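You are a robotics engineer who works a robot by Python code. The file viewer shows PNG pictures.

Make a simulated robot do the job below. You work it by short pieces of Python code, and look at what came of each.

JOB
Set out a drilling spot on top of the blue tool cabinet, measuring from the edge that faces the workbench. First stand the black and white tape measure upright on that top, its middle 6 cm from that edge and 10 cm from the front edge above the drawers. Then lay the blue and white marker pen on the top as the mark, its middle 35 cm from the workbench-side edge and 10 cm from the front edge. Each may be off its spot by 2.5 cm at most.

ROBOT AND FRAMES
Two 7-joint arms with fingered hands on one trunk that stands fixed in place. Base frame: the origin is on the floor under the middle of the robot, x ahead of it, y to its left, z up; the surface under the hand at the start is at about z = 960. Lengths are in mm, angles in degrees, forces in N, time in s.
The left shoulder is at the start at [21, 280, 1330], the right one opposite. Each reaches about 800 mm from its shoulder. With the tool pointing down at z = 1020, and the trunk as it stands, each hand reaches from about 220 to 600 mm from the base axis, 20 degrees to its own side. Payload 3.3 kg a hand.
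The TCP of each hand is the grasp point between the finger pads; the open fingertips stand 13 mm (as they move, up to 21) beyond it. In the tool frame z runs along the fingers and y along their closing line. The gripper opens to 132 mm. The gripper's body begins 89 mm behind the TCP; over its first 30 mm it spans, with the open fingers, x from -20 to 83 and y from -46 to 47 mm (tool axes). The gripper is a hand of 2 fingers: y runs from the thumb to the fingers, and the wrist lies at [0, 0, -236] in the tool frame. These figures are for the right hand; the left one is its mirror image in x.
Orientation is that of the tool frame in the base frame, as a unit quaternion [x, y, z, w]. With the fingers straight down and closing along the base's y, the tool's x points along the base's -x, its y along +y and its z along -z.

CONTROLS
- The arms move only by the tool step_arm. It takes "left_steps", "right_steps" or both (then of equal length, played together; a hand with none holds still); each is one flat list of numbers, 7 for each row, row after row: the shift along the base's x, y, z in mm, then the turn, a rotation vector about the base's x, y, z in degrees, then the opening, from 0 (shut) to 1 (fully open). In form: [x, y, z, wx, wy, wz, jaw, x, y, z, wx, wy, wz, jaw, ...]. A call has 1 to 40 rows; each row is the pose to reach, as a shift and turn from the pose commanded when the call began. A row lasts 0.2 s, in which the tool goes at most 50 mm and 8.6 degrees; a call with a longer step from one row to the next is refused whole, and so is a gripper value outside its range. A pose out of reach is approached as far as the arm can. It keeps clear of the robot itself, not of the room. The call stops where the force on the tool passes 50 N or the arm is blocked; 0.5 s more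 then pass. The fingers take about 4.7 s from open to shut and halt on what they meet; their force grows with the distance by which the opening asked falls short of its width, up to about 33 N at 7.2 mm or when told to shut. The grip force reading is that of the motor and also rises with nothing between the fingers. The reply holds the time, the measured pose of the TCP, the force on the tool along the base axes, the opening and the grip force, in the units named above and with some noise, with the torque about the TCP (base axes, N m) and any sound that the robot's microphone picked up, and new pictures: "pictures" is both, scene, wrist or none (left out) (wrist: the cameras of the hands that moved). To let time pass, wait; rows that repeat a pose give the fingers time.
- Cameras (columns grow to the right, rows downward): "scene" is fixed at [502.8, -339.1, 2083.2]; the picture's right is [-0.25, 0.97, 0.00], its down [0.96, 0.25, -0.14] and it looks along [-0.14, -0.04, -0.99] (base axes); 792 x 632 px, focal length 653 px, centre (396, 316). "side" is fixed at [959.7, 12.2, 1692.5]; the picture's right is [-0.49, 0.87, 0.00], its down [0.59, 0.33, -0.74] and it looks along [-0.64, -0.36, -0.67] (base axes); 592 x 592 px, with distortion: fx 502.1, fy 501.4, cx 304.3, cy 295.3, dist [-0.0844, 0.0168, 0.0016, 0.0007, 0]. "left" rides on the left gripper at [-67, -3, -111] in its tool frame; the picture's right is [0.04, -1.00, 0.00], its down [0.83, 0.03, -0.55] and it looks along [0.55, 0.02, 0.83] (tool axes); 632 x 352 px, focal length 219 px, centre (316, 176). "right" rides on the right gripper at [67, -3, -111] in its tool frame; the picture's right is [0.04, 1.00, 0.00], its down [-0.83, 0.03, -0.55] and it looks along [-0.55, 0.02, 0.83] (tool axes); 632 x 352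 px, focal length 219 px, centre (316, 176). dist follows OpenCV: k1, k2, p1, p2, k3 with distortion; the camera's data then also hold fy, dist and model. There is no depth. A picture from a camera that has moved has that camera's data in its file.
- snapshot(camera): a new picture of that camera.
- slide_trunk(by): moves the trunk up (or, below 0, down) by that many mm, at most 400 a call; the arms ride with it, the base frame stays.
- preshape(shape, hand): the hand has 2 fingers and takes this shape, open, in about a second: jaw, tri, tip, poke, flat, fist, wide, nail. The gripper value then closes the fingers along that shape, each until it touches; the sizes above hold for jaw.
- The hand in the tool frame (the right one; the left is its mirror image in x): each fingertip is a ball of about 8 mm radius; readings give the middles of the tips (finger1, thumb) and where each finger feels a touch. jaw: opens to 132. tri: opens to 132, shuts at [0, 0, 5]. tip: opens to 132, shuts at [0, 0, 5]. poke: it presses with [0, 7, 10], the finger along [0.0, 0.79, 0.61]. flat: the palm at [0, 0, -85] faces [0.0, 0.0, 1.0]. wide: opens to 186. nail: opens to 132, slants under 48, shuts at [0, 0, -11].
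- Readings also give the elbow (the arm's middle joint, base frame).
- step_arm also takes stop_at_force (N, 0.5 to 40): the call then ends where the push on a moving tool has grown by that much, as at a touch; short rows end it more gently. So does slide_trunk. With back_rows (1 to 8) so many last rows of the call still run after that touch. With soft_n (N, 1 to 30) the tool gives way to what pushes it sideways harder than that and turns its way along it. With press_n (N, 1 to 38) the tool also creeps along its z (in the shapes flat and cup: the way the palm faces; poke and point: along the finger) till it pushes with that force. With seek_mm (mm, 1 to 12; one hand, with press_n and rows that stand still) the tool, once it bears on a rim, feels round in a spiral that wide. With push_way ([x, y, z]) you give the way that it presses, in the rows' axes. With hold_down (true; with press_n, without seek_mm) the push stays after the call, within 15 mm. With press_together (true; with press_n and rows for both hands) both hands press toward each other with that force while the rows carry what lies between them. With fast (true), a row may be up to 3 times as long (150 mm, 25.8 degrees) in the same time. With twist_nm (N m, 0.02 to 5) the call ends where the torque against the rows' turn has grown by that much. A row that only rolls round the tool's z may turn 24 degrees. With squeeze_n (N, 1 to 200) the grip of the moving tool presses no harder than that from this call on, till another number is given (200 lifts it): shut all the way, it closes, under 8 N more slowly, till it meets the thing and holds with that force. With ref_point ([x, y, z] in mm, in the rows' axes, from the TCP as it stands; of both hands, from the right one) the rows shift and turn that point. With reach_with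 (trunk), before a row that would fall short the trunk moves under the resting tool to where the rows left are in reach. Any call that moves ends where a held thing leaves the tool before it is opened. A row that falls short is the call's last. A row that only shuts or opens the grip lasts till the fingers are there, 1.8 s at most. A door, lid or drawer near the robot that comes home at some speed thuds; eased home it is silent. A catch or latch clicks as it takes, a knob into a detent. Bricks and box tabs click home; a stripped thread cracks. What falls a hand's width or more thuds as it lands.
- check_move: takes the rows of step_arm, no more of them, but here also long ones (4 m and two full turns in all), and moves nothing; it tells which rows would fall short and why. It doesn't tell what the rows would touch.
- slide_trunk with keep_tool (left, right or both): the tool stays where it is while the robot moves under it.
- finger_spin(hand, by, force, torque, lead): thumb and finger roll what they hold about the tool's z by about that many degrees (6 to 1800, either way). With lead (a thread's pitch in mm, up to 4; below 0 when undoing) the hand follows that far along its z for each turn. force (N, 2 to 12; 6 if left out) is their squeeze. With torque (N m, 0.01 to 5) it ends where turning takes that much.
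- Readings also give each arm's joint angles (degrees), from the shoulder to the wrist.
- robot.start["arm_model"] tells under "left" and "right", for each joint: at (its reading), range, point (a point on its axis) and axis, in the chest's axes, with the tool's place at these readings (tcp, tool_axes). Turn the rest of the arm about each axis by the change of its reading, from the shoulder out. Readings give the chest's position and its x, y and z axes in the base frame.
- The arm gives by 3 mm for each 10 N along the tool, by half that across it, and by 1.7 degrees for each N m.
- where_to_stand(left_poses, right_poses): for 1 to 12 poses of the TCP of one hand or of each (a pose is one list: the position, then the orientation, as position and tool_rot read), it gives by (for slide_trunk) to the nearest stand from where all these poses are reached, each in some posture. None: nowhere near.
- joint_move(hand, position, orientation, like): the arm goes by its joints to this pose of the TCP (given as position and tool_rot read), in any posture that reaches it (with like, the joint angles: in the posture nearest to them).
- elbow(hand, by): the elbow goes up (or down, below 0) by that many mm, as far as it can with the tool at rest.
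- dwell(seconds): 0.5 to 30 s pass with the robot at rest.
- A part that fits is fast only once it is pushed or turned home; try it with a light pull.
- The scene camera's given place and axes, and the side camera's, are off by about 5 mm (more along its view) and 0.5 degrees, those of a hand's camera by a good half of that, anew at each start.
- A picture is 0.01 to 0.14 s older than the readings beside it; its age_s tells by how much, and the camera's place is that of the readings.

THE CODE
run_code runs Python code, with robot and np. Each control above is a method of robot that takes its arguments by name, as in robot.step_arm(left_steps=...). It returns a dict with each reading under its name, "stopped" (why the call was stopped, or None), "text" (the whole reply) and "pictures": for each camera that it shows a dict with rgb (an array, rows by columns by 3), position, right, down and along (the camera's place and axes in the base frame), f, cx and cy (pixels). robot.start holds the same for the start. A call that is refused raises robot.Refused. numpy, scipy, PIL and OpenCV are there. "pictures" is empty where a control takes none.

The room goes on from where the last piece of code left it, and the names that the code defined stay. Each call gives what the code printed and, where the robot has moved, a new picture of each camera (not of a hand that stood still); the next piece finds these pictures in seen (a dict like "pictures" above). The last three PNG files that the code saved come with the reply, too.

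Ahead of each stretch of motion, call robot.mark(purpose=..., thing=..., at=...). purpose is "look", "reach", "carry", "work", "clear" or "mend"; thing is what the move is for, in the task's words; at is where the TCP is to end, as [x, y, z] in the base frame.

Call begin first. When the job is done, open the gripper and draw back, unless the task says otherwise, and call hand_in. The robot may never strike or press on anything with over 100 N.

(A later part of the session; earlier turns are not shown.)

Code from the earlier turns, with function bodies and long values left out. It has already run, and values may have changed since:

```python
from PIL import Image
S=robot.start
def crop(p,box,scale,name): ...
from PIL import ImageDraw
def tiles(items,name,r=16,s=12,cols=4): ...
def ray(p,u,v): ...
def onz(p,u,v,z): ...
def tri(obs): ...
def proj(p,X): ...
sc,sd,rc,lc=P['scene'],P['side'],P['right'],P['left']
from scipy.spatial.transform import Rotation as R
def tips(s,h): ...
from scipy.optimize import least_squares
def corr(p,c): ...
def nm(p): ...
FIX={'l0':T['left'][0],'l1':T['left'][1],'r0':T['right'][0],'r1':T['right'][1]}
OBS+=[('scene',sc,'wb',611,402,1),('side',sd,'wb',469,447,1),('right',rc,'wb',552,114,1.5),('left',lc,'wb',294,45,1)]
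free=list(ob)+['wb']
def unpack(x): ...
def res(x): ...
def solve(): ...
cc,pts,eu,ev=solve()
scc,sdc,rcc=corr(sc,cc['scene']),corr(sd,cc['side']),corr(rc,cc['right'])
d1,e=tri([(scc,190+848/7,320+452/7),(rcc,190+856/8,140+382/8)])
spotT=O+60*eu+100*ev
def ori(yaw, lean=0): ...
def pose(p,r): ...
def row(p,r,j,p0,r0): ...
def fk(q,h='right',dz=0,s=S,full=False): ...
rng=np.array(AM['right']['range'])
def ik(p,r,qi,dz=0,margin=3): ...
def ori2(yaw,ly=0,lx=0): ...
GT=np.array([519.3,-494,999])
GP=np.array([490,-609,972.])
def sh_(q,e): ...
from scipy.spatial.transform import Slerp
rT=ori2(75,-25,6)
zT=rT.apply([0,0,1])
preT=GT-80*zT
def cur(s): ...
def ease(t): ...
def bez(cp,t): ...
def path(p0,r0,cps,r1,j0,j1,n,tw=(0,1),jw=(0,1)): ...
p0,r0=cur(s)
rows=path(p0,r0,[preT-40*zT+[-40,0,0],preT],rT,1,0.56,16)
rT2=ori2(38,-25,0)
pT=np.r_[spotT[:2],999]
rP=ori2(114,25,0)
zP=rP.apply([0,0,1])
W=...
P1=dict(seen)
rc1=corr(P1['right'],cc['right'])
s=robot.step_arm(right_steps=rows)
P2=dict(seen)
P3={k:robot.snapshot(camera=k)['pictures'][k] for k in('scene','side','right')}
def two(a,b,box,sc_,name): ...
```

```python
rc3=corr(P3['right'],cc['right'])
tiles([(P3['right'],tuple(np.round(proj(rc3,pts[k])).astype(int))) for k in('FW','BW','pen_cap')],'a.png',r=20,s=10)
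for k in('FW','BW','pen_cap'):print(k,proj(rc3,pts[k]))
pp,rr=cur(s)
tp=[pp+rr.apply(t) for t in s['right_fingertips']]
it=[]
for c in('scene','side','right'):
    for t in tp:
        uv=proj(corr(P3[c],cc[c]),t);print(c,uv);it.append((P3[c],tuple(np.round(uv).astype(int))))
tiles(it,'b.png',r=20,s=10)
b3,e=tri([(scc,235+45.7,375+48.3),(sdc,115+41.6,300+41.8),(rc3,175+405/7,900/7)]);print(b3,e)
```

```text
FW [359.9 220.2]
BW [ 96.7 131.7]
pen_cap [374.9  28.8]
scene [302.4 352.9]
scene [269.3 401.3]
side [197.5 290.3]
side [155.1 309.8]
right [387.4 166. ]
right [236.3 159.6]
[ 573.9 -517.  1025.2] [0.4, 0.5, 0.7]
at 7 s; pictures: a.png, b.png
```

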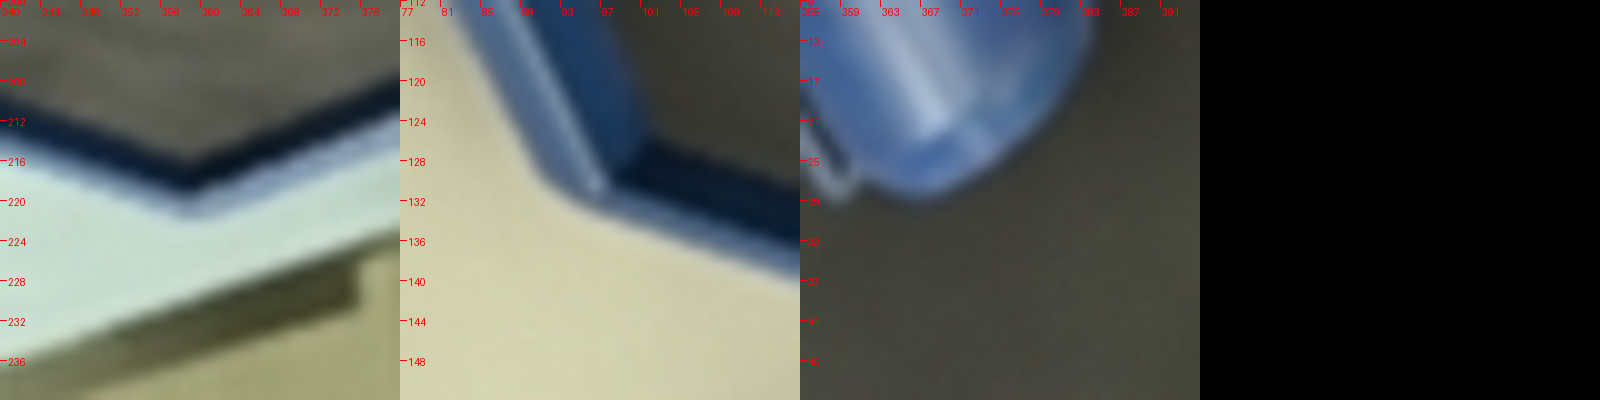

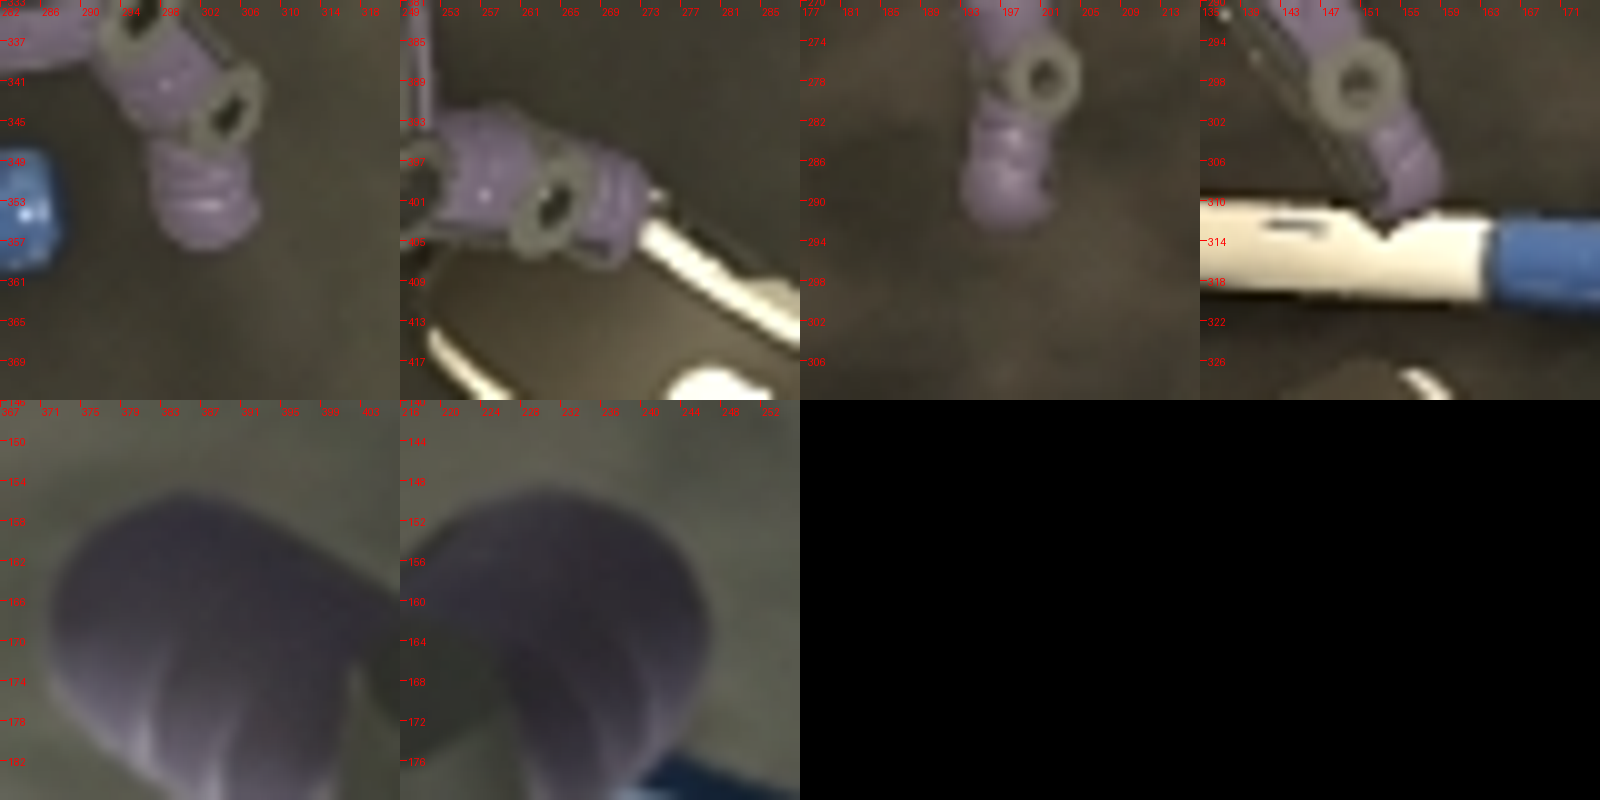

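```python
FIX.update({'r2':tp[0],'r3':tp[1]})
OBS+=[('right',P1['right'],'FW',503.6,239.3,.7),('right',P1['right'],'BW',292.3,331,.7),('right',P1['right'],'button',303.3,275.3,1),
('right',P1['right'],'pen_cap',246.6,207.3,1),('right',P1['right'],'pen_mid',214,217.3,1.2),
('right',P3['right'],'FW',359,219.5,.7),('right',P3['right'],'BW',97.8,130.7,.7),
('scene',P3['scene'],'r2',302.6,353,.8),('scene',P3['scene'],'r3',269,401.2,1),('side',P3['side'],'r2',197.6,288.8,1),('side',P3['side'],'r3',155.2,308.2,1),
('right',P3['right'],'r2',385.8,168,1.5),('right',P3['right'],'r3',233,162,1.5),
('scene',P3['scene'],'b3',280.7,423.3,.6),('side',P3['side'],'b3',156.6,341.8,.6),('right',P3['right'],'b3',232.9,128.6,1.5)]
free.append('b3')
cc,pts,eu,ev=solve()
scc,sdc,rcc,rc1,rc3=corr(sc,cc['scene']),corr(sd,cc['side']),corr(rc,cc['right']),corr(P1['right'],cc['right']),corr(P3['right'],cc['right'])
# mat height from the foot of the rim's inner corners
for p,k,uv in((rc3,'BW',(102.3,125.3)),(rc3,'FW',(358.3,215.5)),(rc1,'BW',(292.5,326.3)),(rc1,'FW',(498,235.5))):
    zs=np.arange(950,975,.25);e=[np.linalg.norm(proj(p,np.r_[pts[k][:2],z])-uv) for z in zs];print(k,zs[np.argmin(e)],round(min(e),1))
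# near disc outline fit, old (rc1) and new (rc3)
def fitdisc(p,uvs,x0,Rr=None):
    def f(x):
        c=x[:3];a=np.radians(x[3]);n=np.array([np.sin(a),-np.cos(a),0]);r=[]
        for pp_,uv in uvs:
            o,d=ray(pp_,*uv);X=o+d*((c-o)@n)/(d@n);r.append(np.linalg.norm(X-c)-x[4])
        return r
    return least_squares(f,x0).x
print('back bottom edge',[onz(rc3,175+u/7,v/7,964) for u,v in[(310,72),(595,112)]])
print('far disc ends',[onz(scc,235+u/10,375+v/10,1000) for u,v in[(170,392),(432,578),(570,400)]])
print('blade',tri([(scc,235+61.5,375+47.3),(sdc,115+55.6,300+61.2)]),tri([(scc,235+54.3,375+57.3),(sdc,115+46,300+66.7)]))
def drawtape(p,c,yaw,box,sc_,zb=964,Rr=35.5,hw=15.5):
    a=np.radians(yaw);l=np.array([np.cos(a),np.sin(a),0]);n=np.array([np.sin(a),-np.cos(a),0]);Z=np.array([0,0,1.])
    im=Image.fromarray(p['rgb']).crop(box);im=im.resize((im.width*sc_,im.height*sc_),Image.BICUBIC);d=ImageDraw.Draw(im)
    c=np.array(c,float)
    def L(X,col): d.line([tuple((proj(p,x)-box[:2])*sc_) for x in X],fill=col)
    for sg in(-1,1):
        L([c+sg*18.5*n+27*(np.cos(t)*l+np.sin(t)*Z) for t in np.linspace(0,2*np.pi,40)],(255,0,0))
        X=[c+sg*hw*n+Rr*(np.cos(t)*l+np.sin(t)*Z) for t in np.linspace(0,np.pi,20)]
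        X+=[np.r_[X[-1][:2],zb],np.r_[X[0][:2],zb],X[0]];L(X,(0,255,0))
    return im
def hcat(ims,name):
    o=Image.new('RGB',(sum(i.width for i in ims),max(i.height for i in ims)));x=0
    for i in ims:o.paste(i,(x,0));x+=i.width
    o.save(name)
cT=np.r_[pts['b3'][:2]-24*np.array([np.cos(np.radians(69.5)),np.sin(np.radians(69.5))]),1000];print(cT)
hcat([drawtape(corr(P3['scene'],cc['scene']),cT,69.5,(240,385,305,445),8),drawtape(corr(P3['side'],cc['side']),cT,69.5,(125,315,185,375),8),drawtape(rc3,cT,69.5,(180,0,285,145),6)],'a.png')
```

```text
scene [0.84, 0.58, 1.62, -0.03, -0.39, -0.27]
side [-4.29, 3.48, -3.11, -0.32, -0.11, -0.15]
right [4.03, -1.84, 4.17, 0.14, 0.2, -0.17]
left [-0.1, 0.58, -7.03, -0.05, 0.08, 0.03]
FW [ 509.1 -180.8  970.2]
FF [  40.  -649.3  970.2]
BW [ 822.6 -494.7  970.2]
BF [ 353.5 -963.2  970.2]
l0 [ 346.2   57.7 1325.5]
l1 [ 346.2  -91.3 1325.5]
r0 [ 335.3 -393.6 1203.7]
r1 [ 335.3 -542.6 1203.5]
r2 [ 458.4 -508.  1063.4]
r3 [ 543.4 -535.1 1071.2]
button [ 525.8 -471.2 1024.3]
pen_tail [ 519.3 -673.5  973.2]
pen_cap [ 461.4 -546.3  972.9]
pen_mid [ 482.2 -593.1  971.3]
roll [ 407.7 -764.9  979.9]
wb [389.9  36.8 857.7]
b3 [ 574.4 -516.9 1023.5]
-135.03731885485632 [663.  443.7] sd [0.8 0.8 1.  0.  1.6 1.  0.8 0.8 1.2] cost 17.655871761862524
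[]
BW 960.0 0.1
FW 961.0 1.3
BW 960.75 0.1
FW 961.25 2.0
back bottom edge [array([ 568.2, -575.9,  964. ]), array([ 540.2, -565.8,  964. ])]
far disc ends [array([ 574.1, -570.5, 1000. ]), array([ 591.8, -520.4, 1000. ]), array([ 558.3, -506.7, 1000. ])]
blade (array([ 569.3, -500. ,  974.3]), [0.0, 0.0]) (array([ 588.3, -507. ,  974. ]), [0.1, 0.1])
[ 566.  -539.3 1000. ]
at 7 s; pictures: a.png
```

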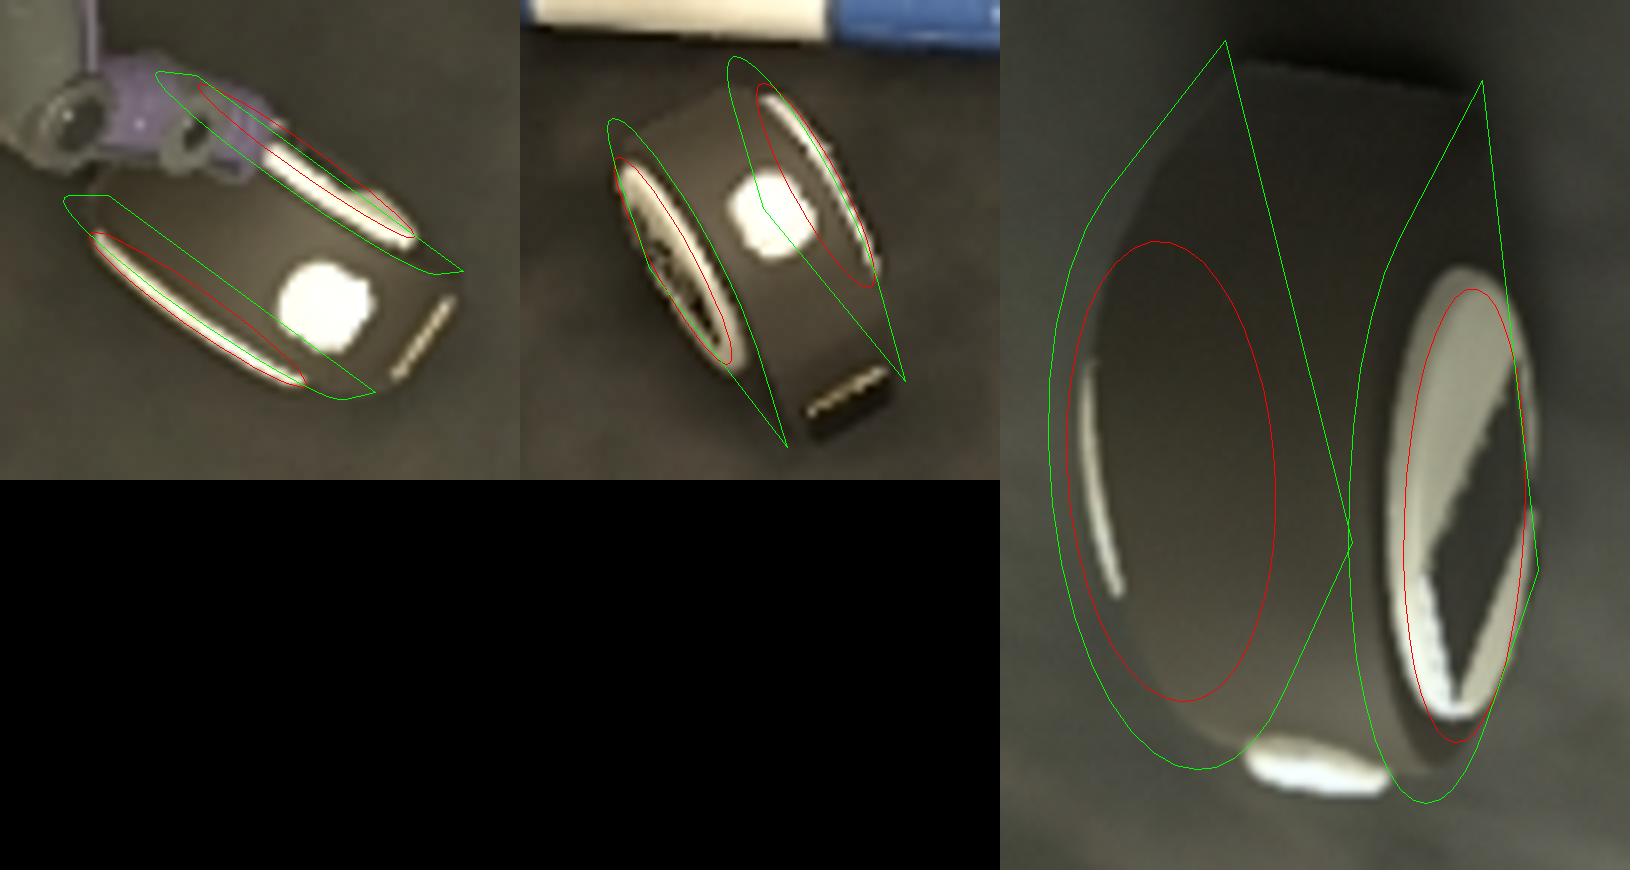

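```python
cT=np.array([566.5,-538.5,996]);ZM=960.5
hcat([drawtape(corr(P3['scene'],cc['scene']),cT,70,(240,385,305,445),8,ZM,35),drawtape(corr(P3['side'],cc['side']),cT,70,(125,315,185,375),8,ZM,35),drawtape(rc3,cT,70,(180,0,285,145),6,ZM,35)],'a.png')
O=pts['FW']-7.5*(eu+ev)
spotT=O+60*eu+100*ev;spotP=O+350*eu+100*ev;print(O,spotT,spotP)
S0=S
def ik(p,r,qi,margin=2):
    Rt=r.as_matrix();mid=rng.mean(1);half=(rng[:,1]-rng[:,0])/2
    def f(q):
        a,B=fk(q,s=s)
        return np.r_[a-p,4*np.degrees(R.from_matrix(B@Rt.T).as_rotvec()),0.3*((q-mid)/half)**3]
    o=least_squares(f,np.clip(qi,rng[:,0]+margin+.1,rng[:,1]-margin-.1),bounds=(rng[:,0]+margin,rng[:,1]-margin),max_nfev=60)
    return o.x,np.linalg.norm(o.fun[:6])
qn=np.array(s['right_joint angles'])
for yaw,sg in((-20,-1),(160,1)):
    qi=qn.copy();qi[6]+=-sg*90
    for l in(27,31,35,40):
        r=ori2(yaw,sg*l);z=r.apply([0,0,1]);g=cT-[0,0,3]-5*z
        print(yaw,l,'pre',sh_(*ik(g-70*z,r,qi)),'pick',sh_(*ik(g,r,qi)),'lift',sh_(*ik(g+[0,0,30],r,qi)))
        for dy in(0,20,40,65):
            r=ori2(yaw+dy,sg*l);z=r.apply([0,0,1]);g=np.r_[spotT[:2],993]-5*z
            print('     ',dy,'over',sh_(*ik(g+[0,0,30],r,qi)),'place',sh_(*ik(g,r,qi)),'back',sh_(*ik(g-70*z,r,qi)))
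```

```text
[ 509.1 -170.2  970.2] [ 537.3 -283.3  970.2] [ 332.1 -488.3  970.2]
-20 27 pre [-43, 137, 30, 73, -54, 19, 48] pick [-55, 139, 29, 64, -44, 19, 49] lift [-52, 141, 29, 62, -47, 22, 47]
      0 over 24 place 25 back 22
      20 over [-61, 145, 69, 93, -69, 0, 57] place [-63, 145, 65, 94, -64, -3, 59] back [-47, 145, 57, 103, -64, 6, 66]
      40 over [-51, 143, 50, 93, -49, 12, 39] place [-55, 143, 48, 95, -46, 9, 39] back [-43, 140, 48, 101, -52, 15, 41]
      65 over [-52, 142, 46, 84, -42, 29, 10] place [-56, 142, 44, 85, -38, 25, 11] back [-45, 139, 43, 88, -45, 32, 9]
-20 31 pre [-38, 134, 27, 82, -50, 12, 52] pick [-52, 138, 25, 72, -38, 13, 53] lift [-49, 138, 26, 71, -43, 15, 51]
      0 over 21 place 23 back 20
      20 over [-55, 145, 58, 100, -60, -3, 63] place [-58, 145, 56, 101, -56, -6, 64] back [-44, 144, 53, 110, -59, 1, 70]
      40 over [-50, 140, 48, 99, -45, 7, 40] place [-53, 140, 46, 99, -41, 4, 40] back [-40, 137, 44, 107, -46, 10, 43]
      65 over [-51, 139, 44, 88, -36, 26, 11] place [-54, 139, 42, 89, -32, 23, 12] back [-42, 135, 38, 93, -38, 29, 11]
-20 35 pre [-36, 131, 26, 89, -48, 4, 54] pick [-50, 134, 26, 78, -37, 5, 53] lift [-47, 134, 29, 77, -43, 7, 51]
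      0 over 19 place 22 back 20
      20 over [-52, 145, 53, 105, -54, -7, 67] place [-56, 145, 51, 105, -52, -11, 67] back [-43, 142, 52, 116, -58, -6, 73]
      40 over [-47, 139, 43, 103, -38, 3, 42] place [-52, 138, 43, 104, -36, -1, 41] back [-37, 134, 39, 112, -41, 4, 44]
      65 over [-50, 136, 40, 91, -30, 24, 13] place [-53, 136, 38, 92, -25, 21, 12] back [-38, 133, 31, 97, -29, 27, 13]
-20 40 pre [-34, 125, 28, 97, -48, -6, 54] pick [-50, 130, 28, 84, -37, -4, 52] lift [-46, 130, 30, 83, -41, -2, 51]
      0 over 19 place 23 back 22
      20 over [-52, 143, 52, 110, -52, -15, 69] place [-56, 143, 50, 110, -49, -20, 68] back [-43, 140, 51, 122, -57, -15, 77]
      40 over [-48, 135, 42, 108, -35, -4, 41] place [-51, 135, 40, 108, -31, -7, 39] back [-35, 130, 35, 118, -36, -3, 43]
      65 over [-48, 134, 35, 95, -21, 21, 13] place [-52, 134, 33, 95, -17, 18, 13] back [-39, 126, 32, 100, -27, 24, 10]
160 27 pre [-41, 138, 26, 74, -51, 20, -130] pick [-54, 141, 22, 65, -38, 22, -126] lift [-51, 142, 24, 63, -43, 24, -130]
      0 over 24 place 25 back 22
      20 over [-61, 145, 69, 93, -69, 0, -122] place [-63, 145, 65, 94, -64, -3, -121] back [-47, 145, 57, 103, -64, 6, -114]
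      40 over [-50, 144, 47, 94, -46, 13, -140] place [-53, 144, 45, 95, -43, 10, -140] back [-42, 140, 46, 101, -50, 15, -138]
      65 over [-49, 145, 37, 85, -34, 31, -165] place [-52, 145, 35, 86, -29, 27, -164] back [-40, 143, 31, 90, -33, 34, -165]
160 31 pre [-38, 135, 25, 82, -48, 12, -127] pick [-51, 139, 21, 72, -35, 14, -124] lift [-48, 138, 25, 71, -42, 16, -128]
      0 over 21 place 23 back 20
      20 over [-55, 145, 58, 100, -60, -3, -117] place [-58, 145, 56, 101, -56, -6, -116] back [-44, 144, 52, 110, -59, 1, -110]
      40 over [-49, 141, 45, 99, -43, 8, -139] place [-52, 141, 44, 100, -39, 4, -139] back [-38, 138, 41, 107, -44, 10, -136]
      65 over [-47, 143, 32, 89, -25, 28, -163] place [-50, 143, 31, 90, -22, 25, -163] back [-38, 139, 28, 94, -27, 31, -164]
160 35 pre [-35, 132, 22, 90, -45, 5, -125] pick [-49, 136, 22, 78, -34, 6, -124] lift [-47, 135, 26, 77, -41, 8, -128]
      0 over 19 place 22 back 20
      20 over [-51, 145, 52, 105, -54, -7, -113] place [-55, 145, 51, 106, -51, -11, -113] back [-43, 142, 52, 116, -58, -6, -107]
      40 over [-47, 139, 42, 103, -37, 3, -138] place [-51, 139, 41, 104, -34, -1, -139] back [-35, 136, 35, 113, -38, 5, -135]
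      65 over [-46, 140, 29, 92, -20, 25, -162] place [-49, 141, 28, 93, -16, 22, -163] back [-35, 137, 23, 97, -20, 29, -164]
160 40 pre [-32, 128, 21, 98, -43, -4, -123] pick [-48, 131, 24, 84, -34, -3, -126] lift [-45, 131, 26, 84, -38, -1, -127]
      0 over 19 place 23 back 22
      20 over [-51, 143, 51, 110, -52, -15, -111] place [-55, 143, 49, 111, -49, -19, -112] back [-43, 140, 51, 122, -57, -15, -103]
      40 over [-45, 137, 37, 108, -30, -3, -138] place [-49, 138, 35, 108, -26, -7, -139] back [-33, 133, 30, 118, -32, -2, -136]
      65 over [-44, 138, 25, 95, -12, 22, -162] place [-48, 138, 23, 95, -8, 19, -163] back [-33, 134, 16, 101, -12, 25, -164]
at 7 s; pictures: a.png
```

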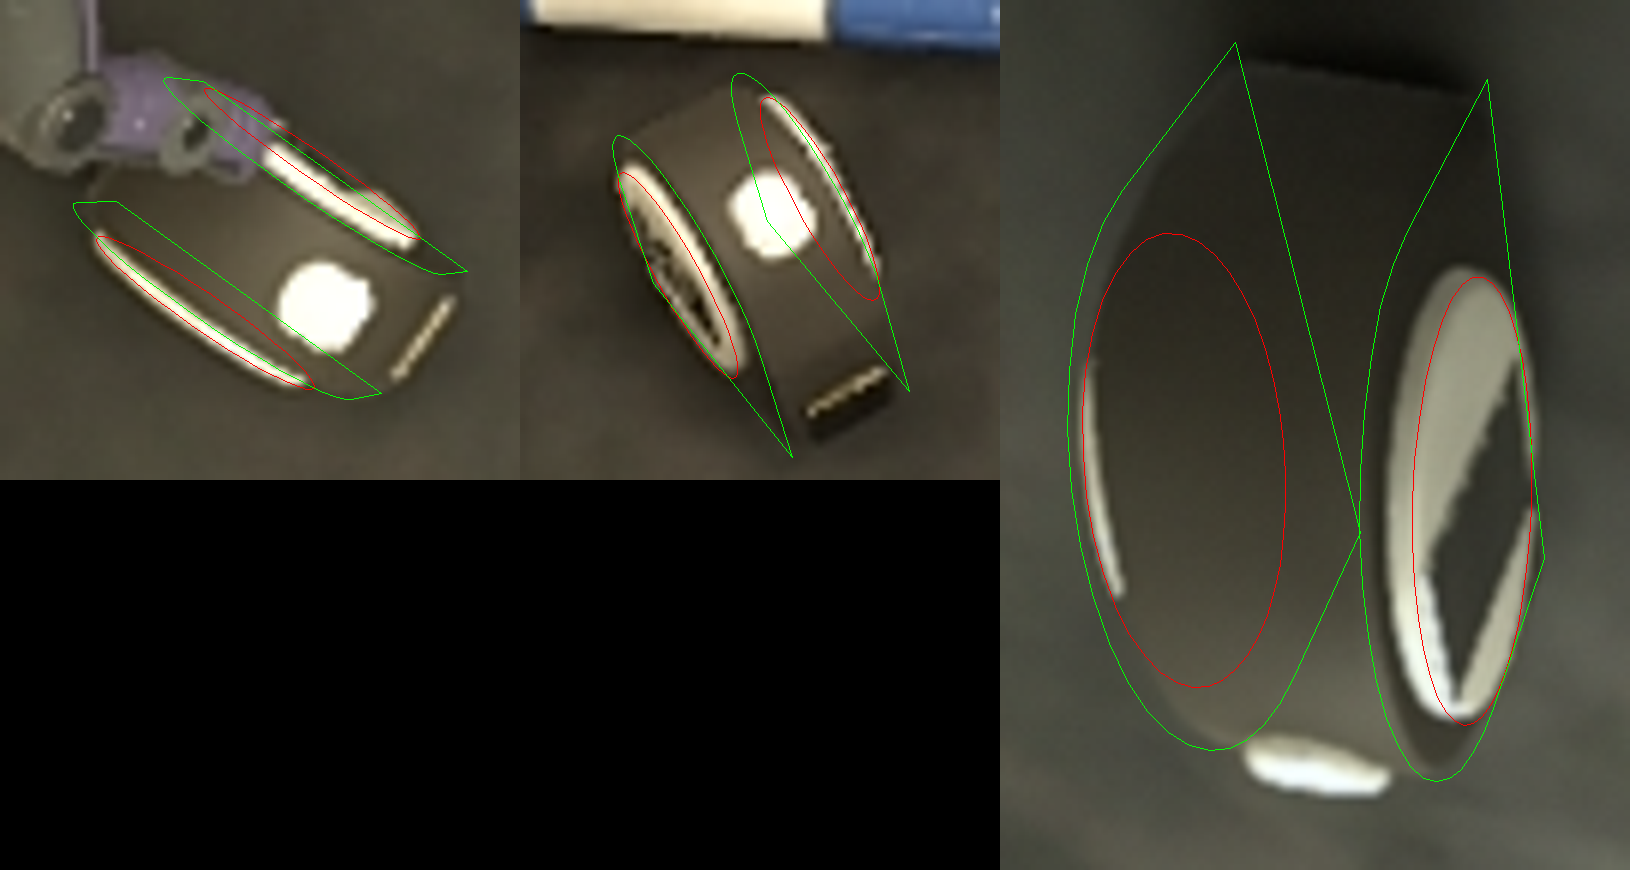

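```python
rT=ori2(-20,-27);zT=rT.apply([0,0,1]);GT=cT-[0,0,3]-5*zT;preT=GT-78*zT
rT2=ori2(45,-27);zT2=rT2.apply([0,0,1]);pT=np.r_[spotT[:2],993]-5*zT2
p0,r0=cur(s)
rows=path(p0,r0,[preT],rT,0.56,0.8,18)
W=[(GT,rT),(GT+[0,0,35],rT),(pT+[0,0,35],rT2),(pT,rT2),(pT-80*zT2,rT2)]
c=robot.check_move(right_steps=rows+sum([row(p,r,.8,p0,r0) for p,r in W],[]))['text'];print(c)
if c.startswith('every row'):
    robot.mark(purpose='reach',thing='black and white tape measure',at=GT.tolist())
    s=robot.step_arm(right_steps=rows)
    def show(s): print('stopped',s['stopped']);print('\n'.join(l for l in s['text'].split('\n') if not l.startswith(('left_','chest axes','trunk'))))
    show(s);print(preT)
```

```text
every row is in reach
right fingertips at the last pose, as now bent (base frame): [[481.0, -277.0, 1065.0], [545.0, -341.0, 1065.0]]
stopped None
time_s: 10.9
right_position: [533.0, -525.9, 1068.1]
right_tool_rot: [0.167, 0.959, -0.039, 0.228]
right_wrist_force: [-0.6, 0.9, -0.9]
right_wrist_torque: [-0.02, -0.01, -0.01]
right_width: 104.9
right_grip_force: 0.0
right_shape: jaw
right_fingertips: [[-0.3, 59.8, 5.2], [0.2, -60.9, 5.1]]
right_joint angles: [-41.4, 135.9, 32.9, 74.0, -57.7, 17.8, 46.5]
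right_elbow: [194.2, -473.2, 1348.8]
right joints allow a turn about the tool's z of: [140.0, -230.0]
chest position: [8.5, -3.5, 1200.7]
[ 531.1 -525.6 1067. ]
at 11 s; pictures: scene, right, side
```

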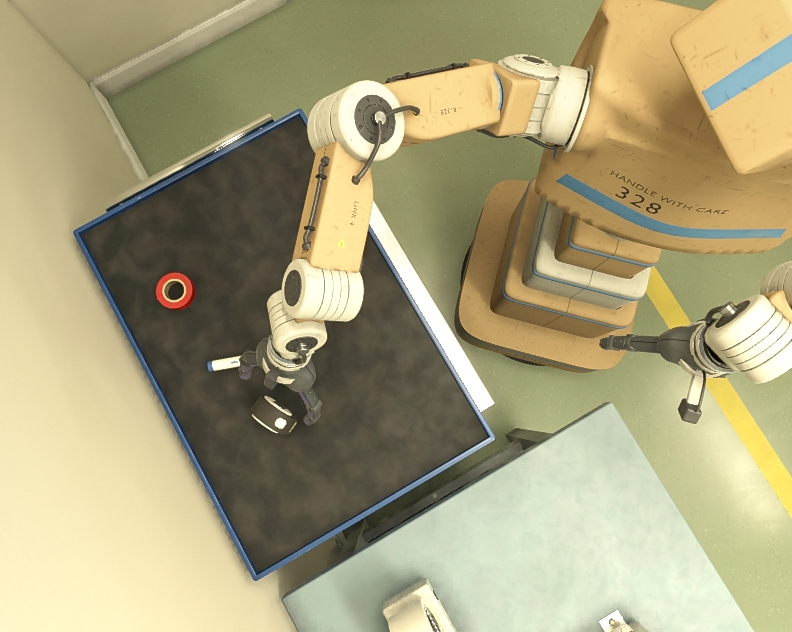

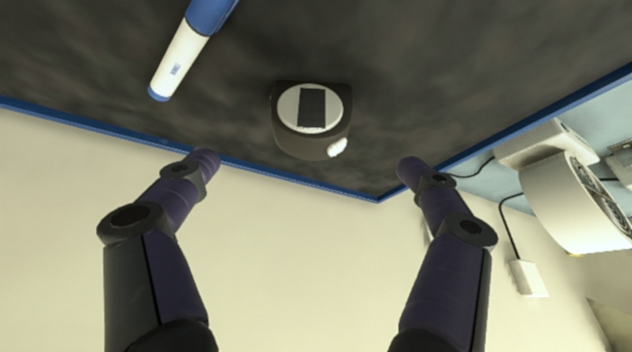

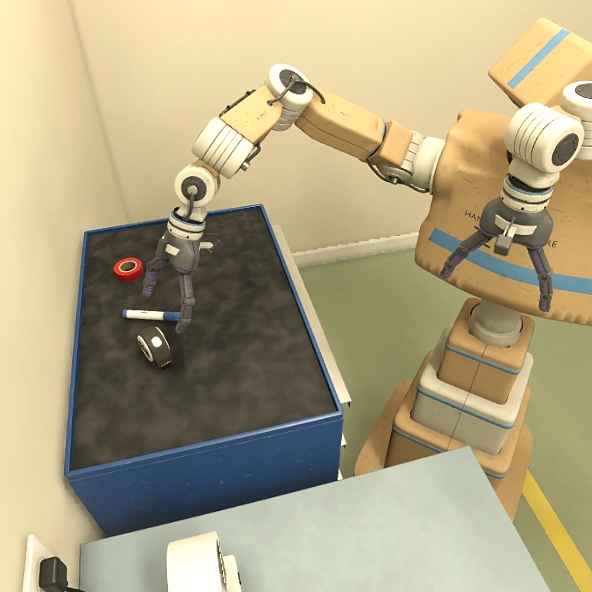

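```python
P4=dict(seen);rc4=corr(P4['right'],cc['right'])
hcat([drawtape(rc4,cT,70,(260,70,365,170),8,ZM,35),drawtape(corr(P4['scene'],cc['scene']),cT,70,(240,385,305,445),10,ZM,35)],'a.png')
crop(P4['right'],(135,0,255,110),8,'b.png')
print(proj(rc4,pts['BW']),proj(rc4,pts['pen_tail']),proj(rc4,pts['pen_mid']))
print(np.degrees((cur(s)[1]*rT.inv()).as_rotvec()))
```

```text
[377.  200.9] [153.8  95.4] [194.6  23.7]
[0.2 0.2 0.3]
at 11 s; pictures: a.png, b.png
```

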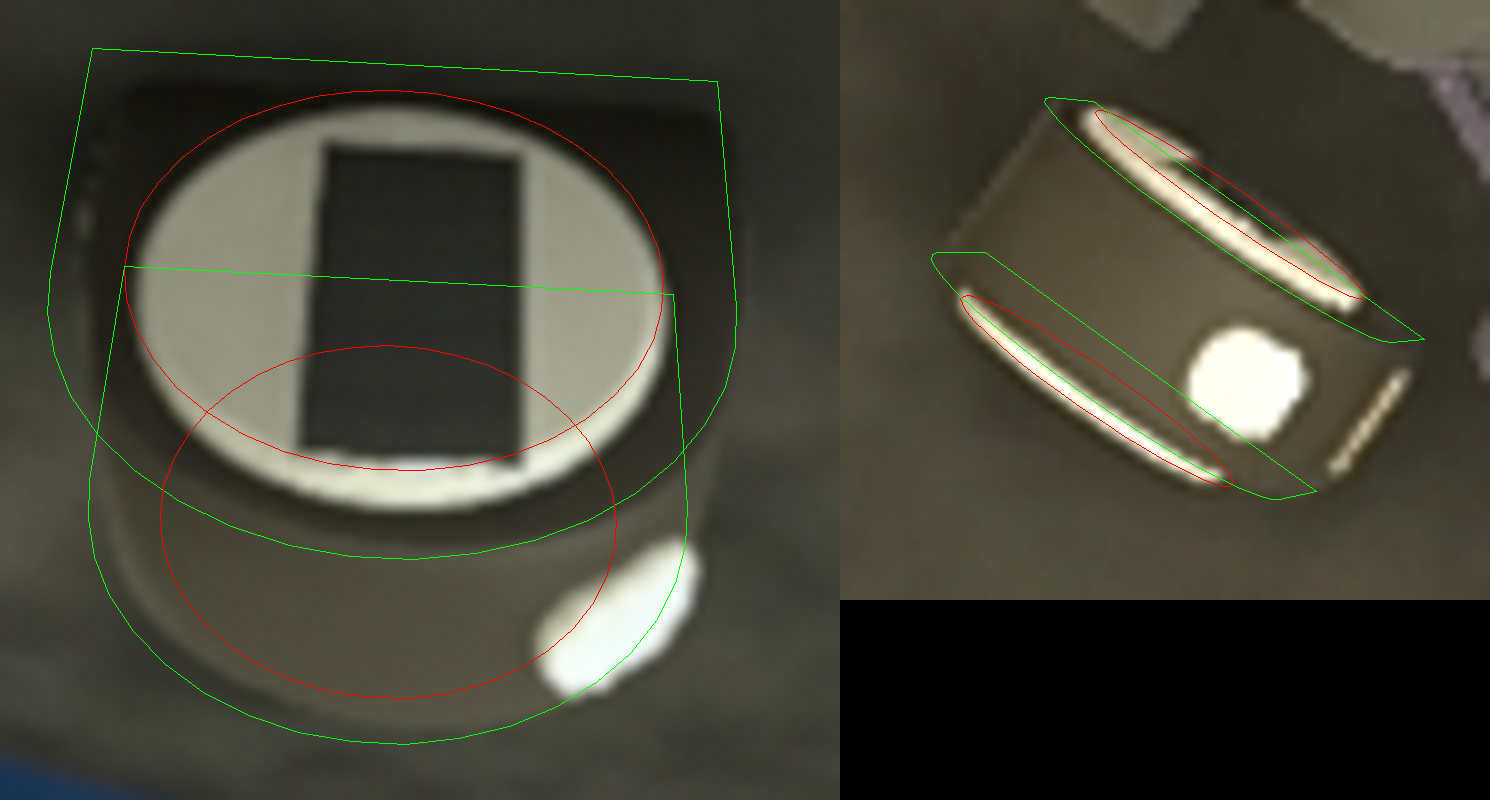

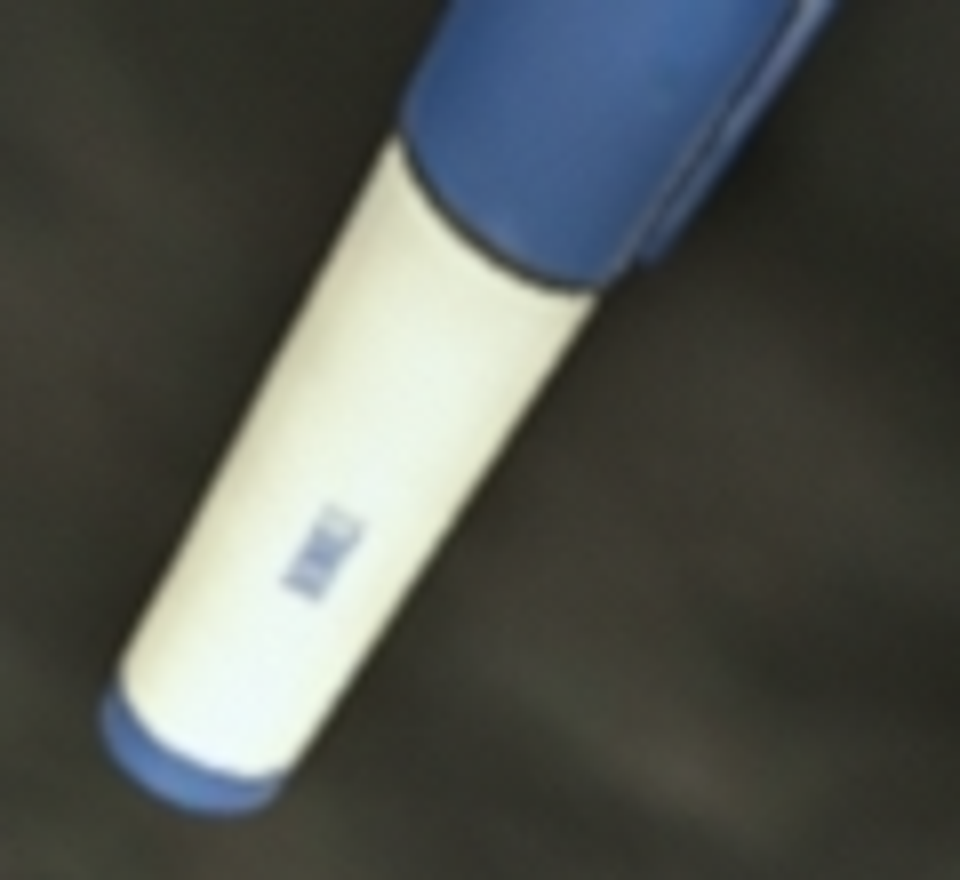

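```python
cT=np.array([567.2,-538.2,996]);GT=cT-[0,0,2]-5*zT
p0,r0=cur(s)
rows=path(p0,r0,[GT],rT,0.8,0.68,8,jw=(0.4,1))
rows+=row(GT,rT,0.0,p0,r0)
robot.mark(purpose='reach',thing='black and white tape measure',at=GT.tolist())
s=robot.step_arm(right_steps=rows,squeeze_n=20);show(s);print(GT)
```

```text
stopped None
time_s: 14.4
right_position: [564.4, -535.9, 997.4]
right_tool_rot: [0.169, 0.957, -0.042, 0.231]
right_wrist_force: [0.7, 0.1, 1.2]
right_wrist_torque: [0.01, 0.01, 0.01]
right_width: 62.9
right_grip_force: 20.3
right_shape: jaw
right_fingertips: [[-0.3, 37.8, 4.7], [-0.2, -41.4, 4.3]]
right_touch: [[0.9, 33.8, 5.8], [0.7, -36.6, 4.7]]
right_joint angles: [-55.1, 137.7, 33.2, 66.0, -47.6, 16.0, 47.6]
right_elbow: [229.1, -464.8, 1306.1]
right joints allow a turn about the tool's z of: [140.0, -230.0]
chest position: [8.7, -3.4, 1200.7]
[ 565.1 -537.4  998.5]
at 14 s; pictures: scene, right, side
```

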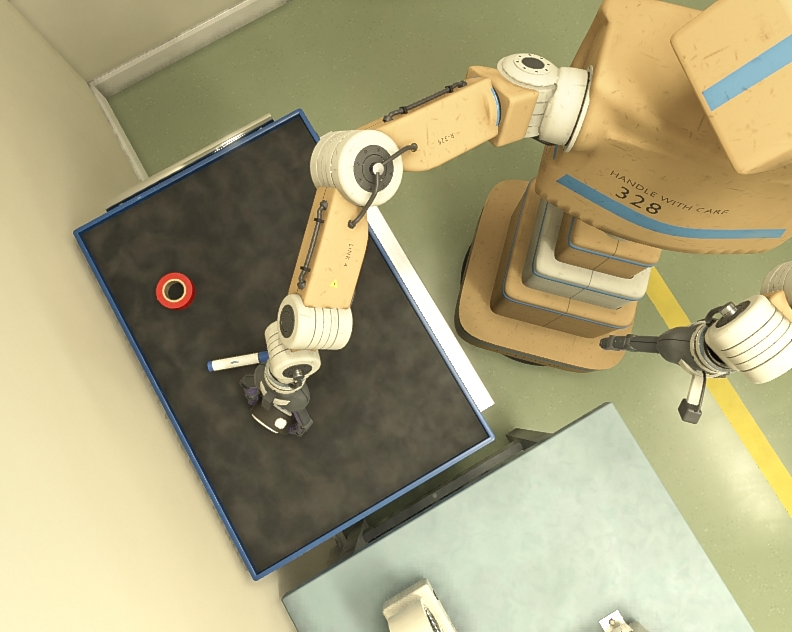

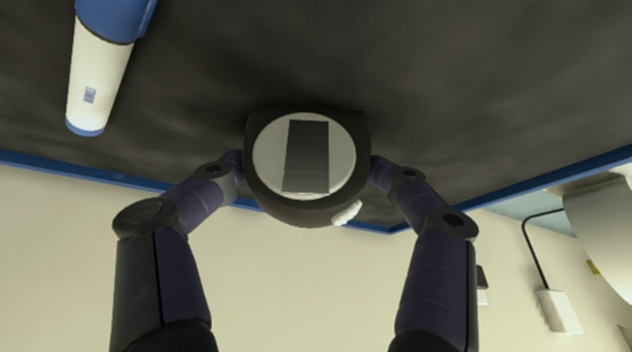

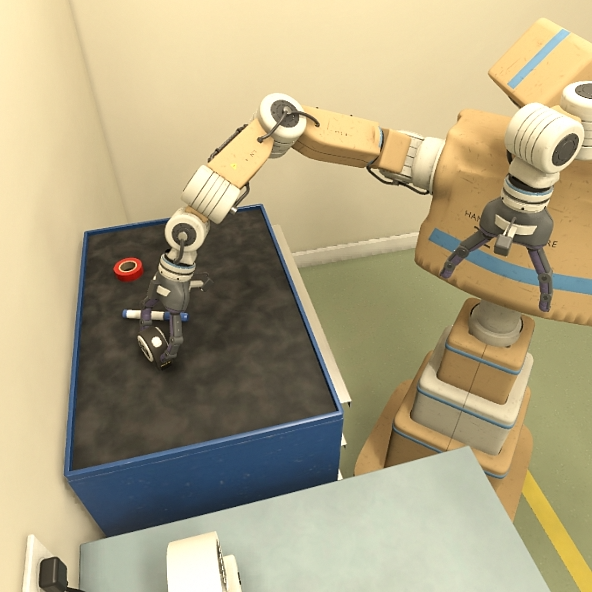

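```python
P5=dict(seen)
p0,r0=cur(s);pg,rg=p0,r0
offT=np.mean(s['right_fingertips'],0)
rT2=R.from_euler('z',65,degrees=True)*r0;zT2=rT2.apply([0,0,1])
pT=np.r_[(spotT+1*(eu+ev)-rT2.apply(offT))[:2],p0[2]];print(pT)
rows=path(p0,r0,[p0+[0,0,45],p0+[0,0,60],pT+[0,0,60],pT+[0,0,45],pT+[0,0,10]],rT2,0,0,22,tw=(0.15,0.85))
c=robot.check_move(right_steps=rows)['text'];print(c)
if c.startswith('every row'):
    robot.mark(purpose='carry',thing='black and white tape measure',at=pT.tolist())
    s=robot.step_arm(right_steps=rows);show(s)
```

```text
[ 534.4 -285.1  997.4]
every row is in reach
right fingertips at the last pose, as now bent (base frame): [[509.0, -258.0, 1003.0], [566.0, -315.0, 1004.0]]
stopped None
time_s: 19.0
right_position: [533.5, -286.6, 1009.1]
right_tool_rot: [-0.371, 0.898, 0.091, 0.219]
right_wrist_force: [-0.9, 0.6, -2.4]
right_wrist_torque: [0.02, 0.0, -0.02]
right_width: 63.1
right_grip_force: 20.5
right_shape: jaw
right_fingertips: [[-0.3, 37.8, 4.7], [-0.2, -41.4, 4.3]]
right_touch: [[0.9, 34.2, 6.4], [0.1, -36.1, 5.0]]
right_joint angles: [-50.4, 142.9, 38.6, 88.3, -33.8, 26.6, 14.5]
right_elbow: [230.0, -442.1, 1328.3]
right joints allow a turn about the tool's z of: [170.0, -190.0]
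chest position: [8.7, -2.6, 1198.1]
at 19 s; pictures: scene, right, side
```

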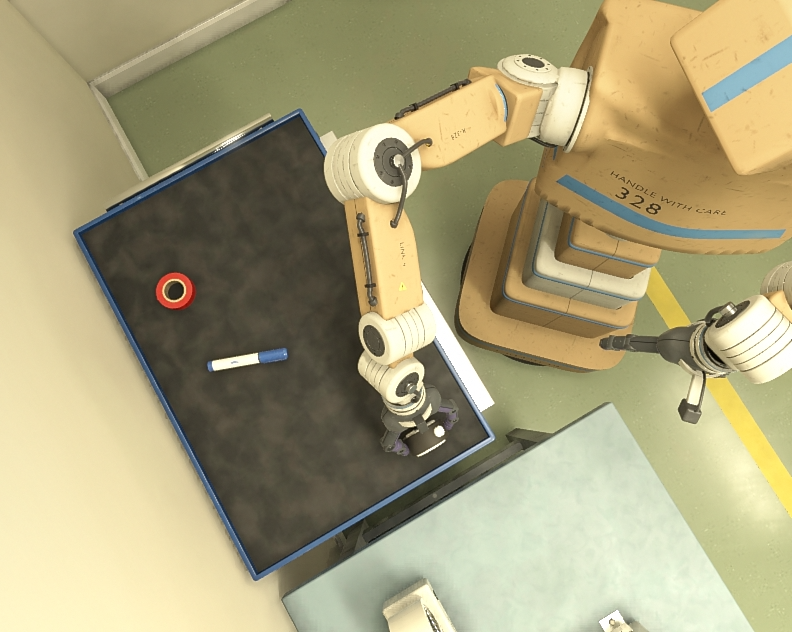

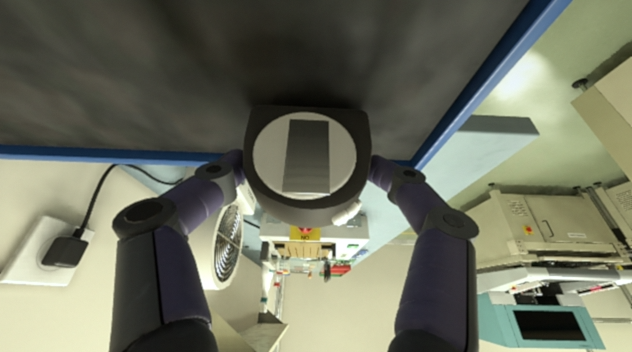

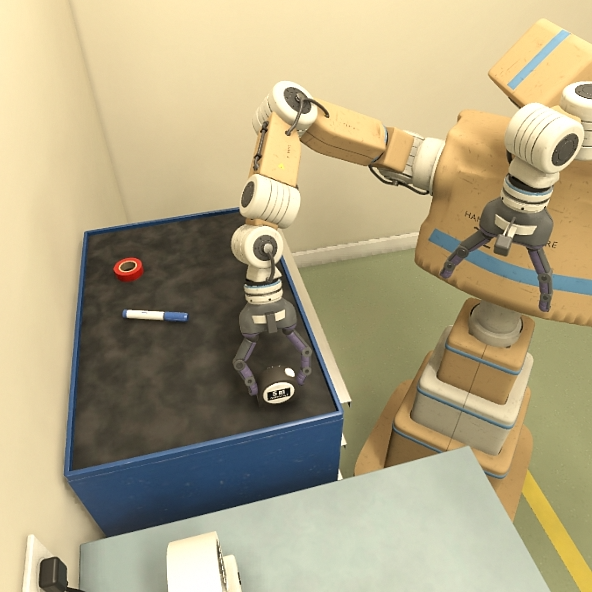

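```python
robot.mark(purpose='carry',thing='black and white tape measure',at=pT.tolist())
rows=[]
for f,dz in((.4,-4),(.8,-8),(1,-10.5),(1,-12),(1,-13),(1,-14)): rows+=[.9*f,1.5*f,dz,0,0,0,0]
s=robot.step_arm(right_steps=rows,stop_at_force=4);show(s)
```

```text
stopped stopped in row 5 (right hand): the force on the tool changed by as much as was asked; the commanded pose now lies on the row's line, as far along as the tool got
time_s: 20.6
right_position: [535.9, -283.8, 997.6]
right_tool_rot: [-0.371, 0.898, 0.091, 0.219]
right_wrist_force: [-0.3, 0.8, -0.4]
right_wrist_torque: [-0.02, 0.03, 0.0]
right_width: 63.0
right_grip_force: 20.3
right_shape: jaw
right_fingertips: [[-0.3, 37.8, 4.7], [-0.2, -41.4, 4.3]]
right_touch: [[0.8, 34.3, 5.8], [-0.2, -35.6, 5.5]]
right_joint angles: [-51.9, 143.1, 38.5, 88.1, -32.8, 25.6, 14.5]
right_elbow: [235.2, -440.0, 1324.6]
right joints allow a turn about the tool's z of: [170.0, -190.0]
chest position: [8.4, -2.3, 1198.1]
stopped in row 5 (right hand): the force on the tool changed by as much as was asked; the commanded pose now lies on the row's line, as far along as the tool got
at 21 s; pictures: scene, right, side
```

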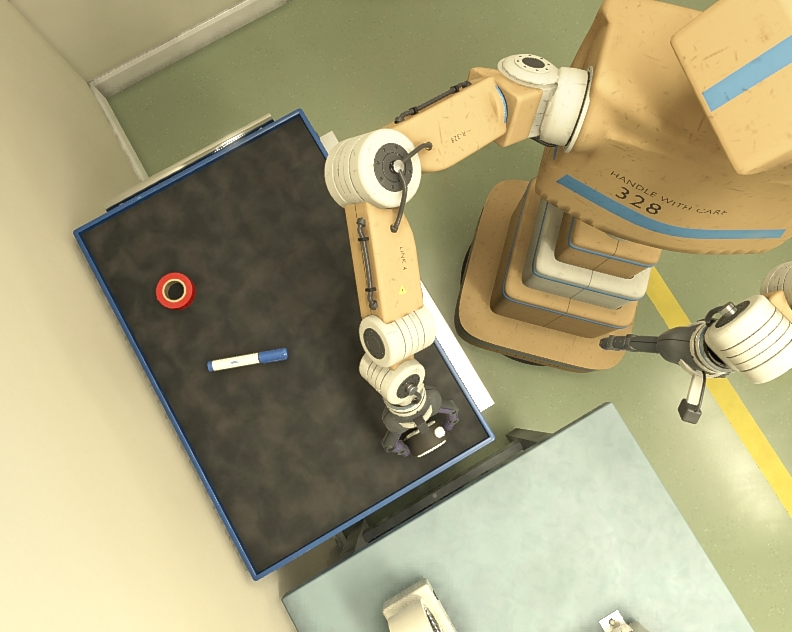

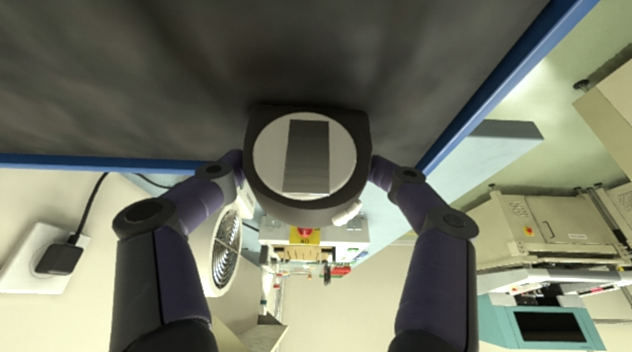

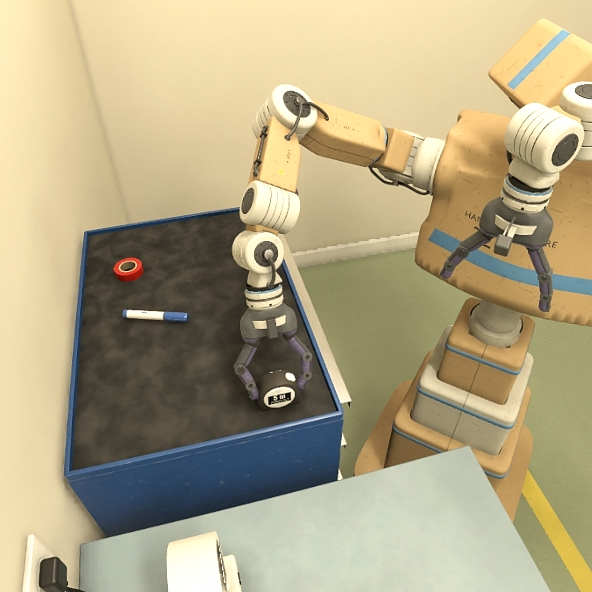

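```python
p0,r0=cur(s);zT2=r0.apply([0,0,1]);back=p0-72*zT2
dP=pts['pen_cap']-pts['pen_tail'];yawP=np.degrees(np.arctan2(dP[1],dP[0]));cP=np.r_[((pts['pen_cap']+pts['pen_tail'])/2)[:2],ZM+10];print(cP,yawP,np.linalg.norm(dP))
rP=ori2(yawP,24);zP=rP.apply([0,0,1]);GP=cP+[0,0,.5]-5*zP;preP=GP-55*zP
rows=row(p0,r0,0.7,p0,r0)+path(p0,r0,[back],r0,.7,.7,6)
c=robot.check_move(right_steps=rows+row(preP,rP,.35,p0,r0)+row(GP,rP,.35,p0,r0))['text'];print(c)
if c.startswith('every row'):
    robot.mark(purpose='clear',thing='black and white tape measure',at=back.tolist())
    s=robot.step_arm(right_steps=rows);show(s)
    if not s['stopped']:
        p0,r0=cur(s)
        rows=path(p0,r0,[p0+[-15,-40,15],preP-50*zP,preP],rP,.7,.35,18,jw=(.2,.9))
        c=robot.check_move(right_steps=rows)['text'];print(c)
        if c.startswith('every row'):
            robot.mark(purpose='reach',thing='blue and white marker pen',at=GP.tolist())
            s=robot.step_arm(right_steps=rows);show(s);print(preP)
```

```text
[ 490.3 -609.9  970.5] 114.482616433144 139.7431043054302
every row is in reach
right fingertips at the last pose, as now bent (base frame): [[455.0, -627.0, 971.0], [528.0, -593.0, 971.0]]
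stopped None
time_s: 23.2
right_position: [511.2, -309.2, 1061.8]
right_tool_rot: [-0.369, 0.899, 0.09, 0.219]
right_wrist_force: [0.2, 0.2, 0.0]
right_wrist_torque: [-0.04, -0.01, 0.0]
right_width: 93.6
right_grip_force: 0.1
right_shape: jaw
right_fingertips: [[0.5, 53.8, 6.2], [-0.2, -55.3, 4.9]]
right_joint angles: [-40.1, 139.7, 36.4, 91.3, -38.8, 32.3, 13.1]
right_elbow: [195.8, -454.7, 1359.2]
right joints allow a turn about the tool's z of: [170.0, -190.0]
chest position: [8.2, -2.5, 1198.2]
every row is in reach
right fingertips at the last pose, as now bent (base frame): [[433.0, -612.0, 1020.0], [531.0, -566.0, 1021.0]]
stopped None
time_s: 27.3
right_position: [481.3, -585.7, 1026.1]
right_tool_rot: [0.824, -0.527, 0.177, 0.112]
right_wrist_force: [-0.4, -0.5, 0.4]
right_wrist_torque: [0.0, 0.01, -0.01]
right_width: 44.3
right_grip_force: 0.1
right_shape: jaw
right_fingertips: [[-0.5, 31.1, 4.7], [0.0, -30.3, 5.5]]
right_joint angles: [-46.7, 143.3, 21.6, 69.5, -62.6, 19.5, -91.1]
right_elbow: [221.2, -444.8, 1341.4]
right joints allow a turn about the tool's z of: [280.0, -80.0]
chest position: [8.4, -2.9, 1198.1]
[ 480.2 -587.7 1025.8]
at 27 s; pictures: scene, right, side
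```

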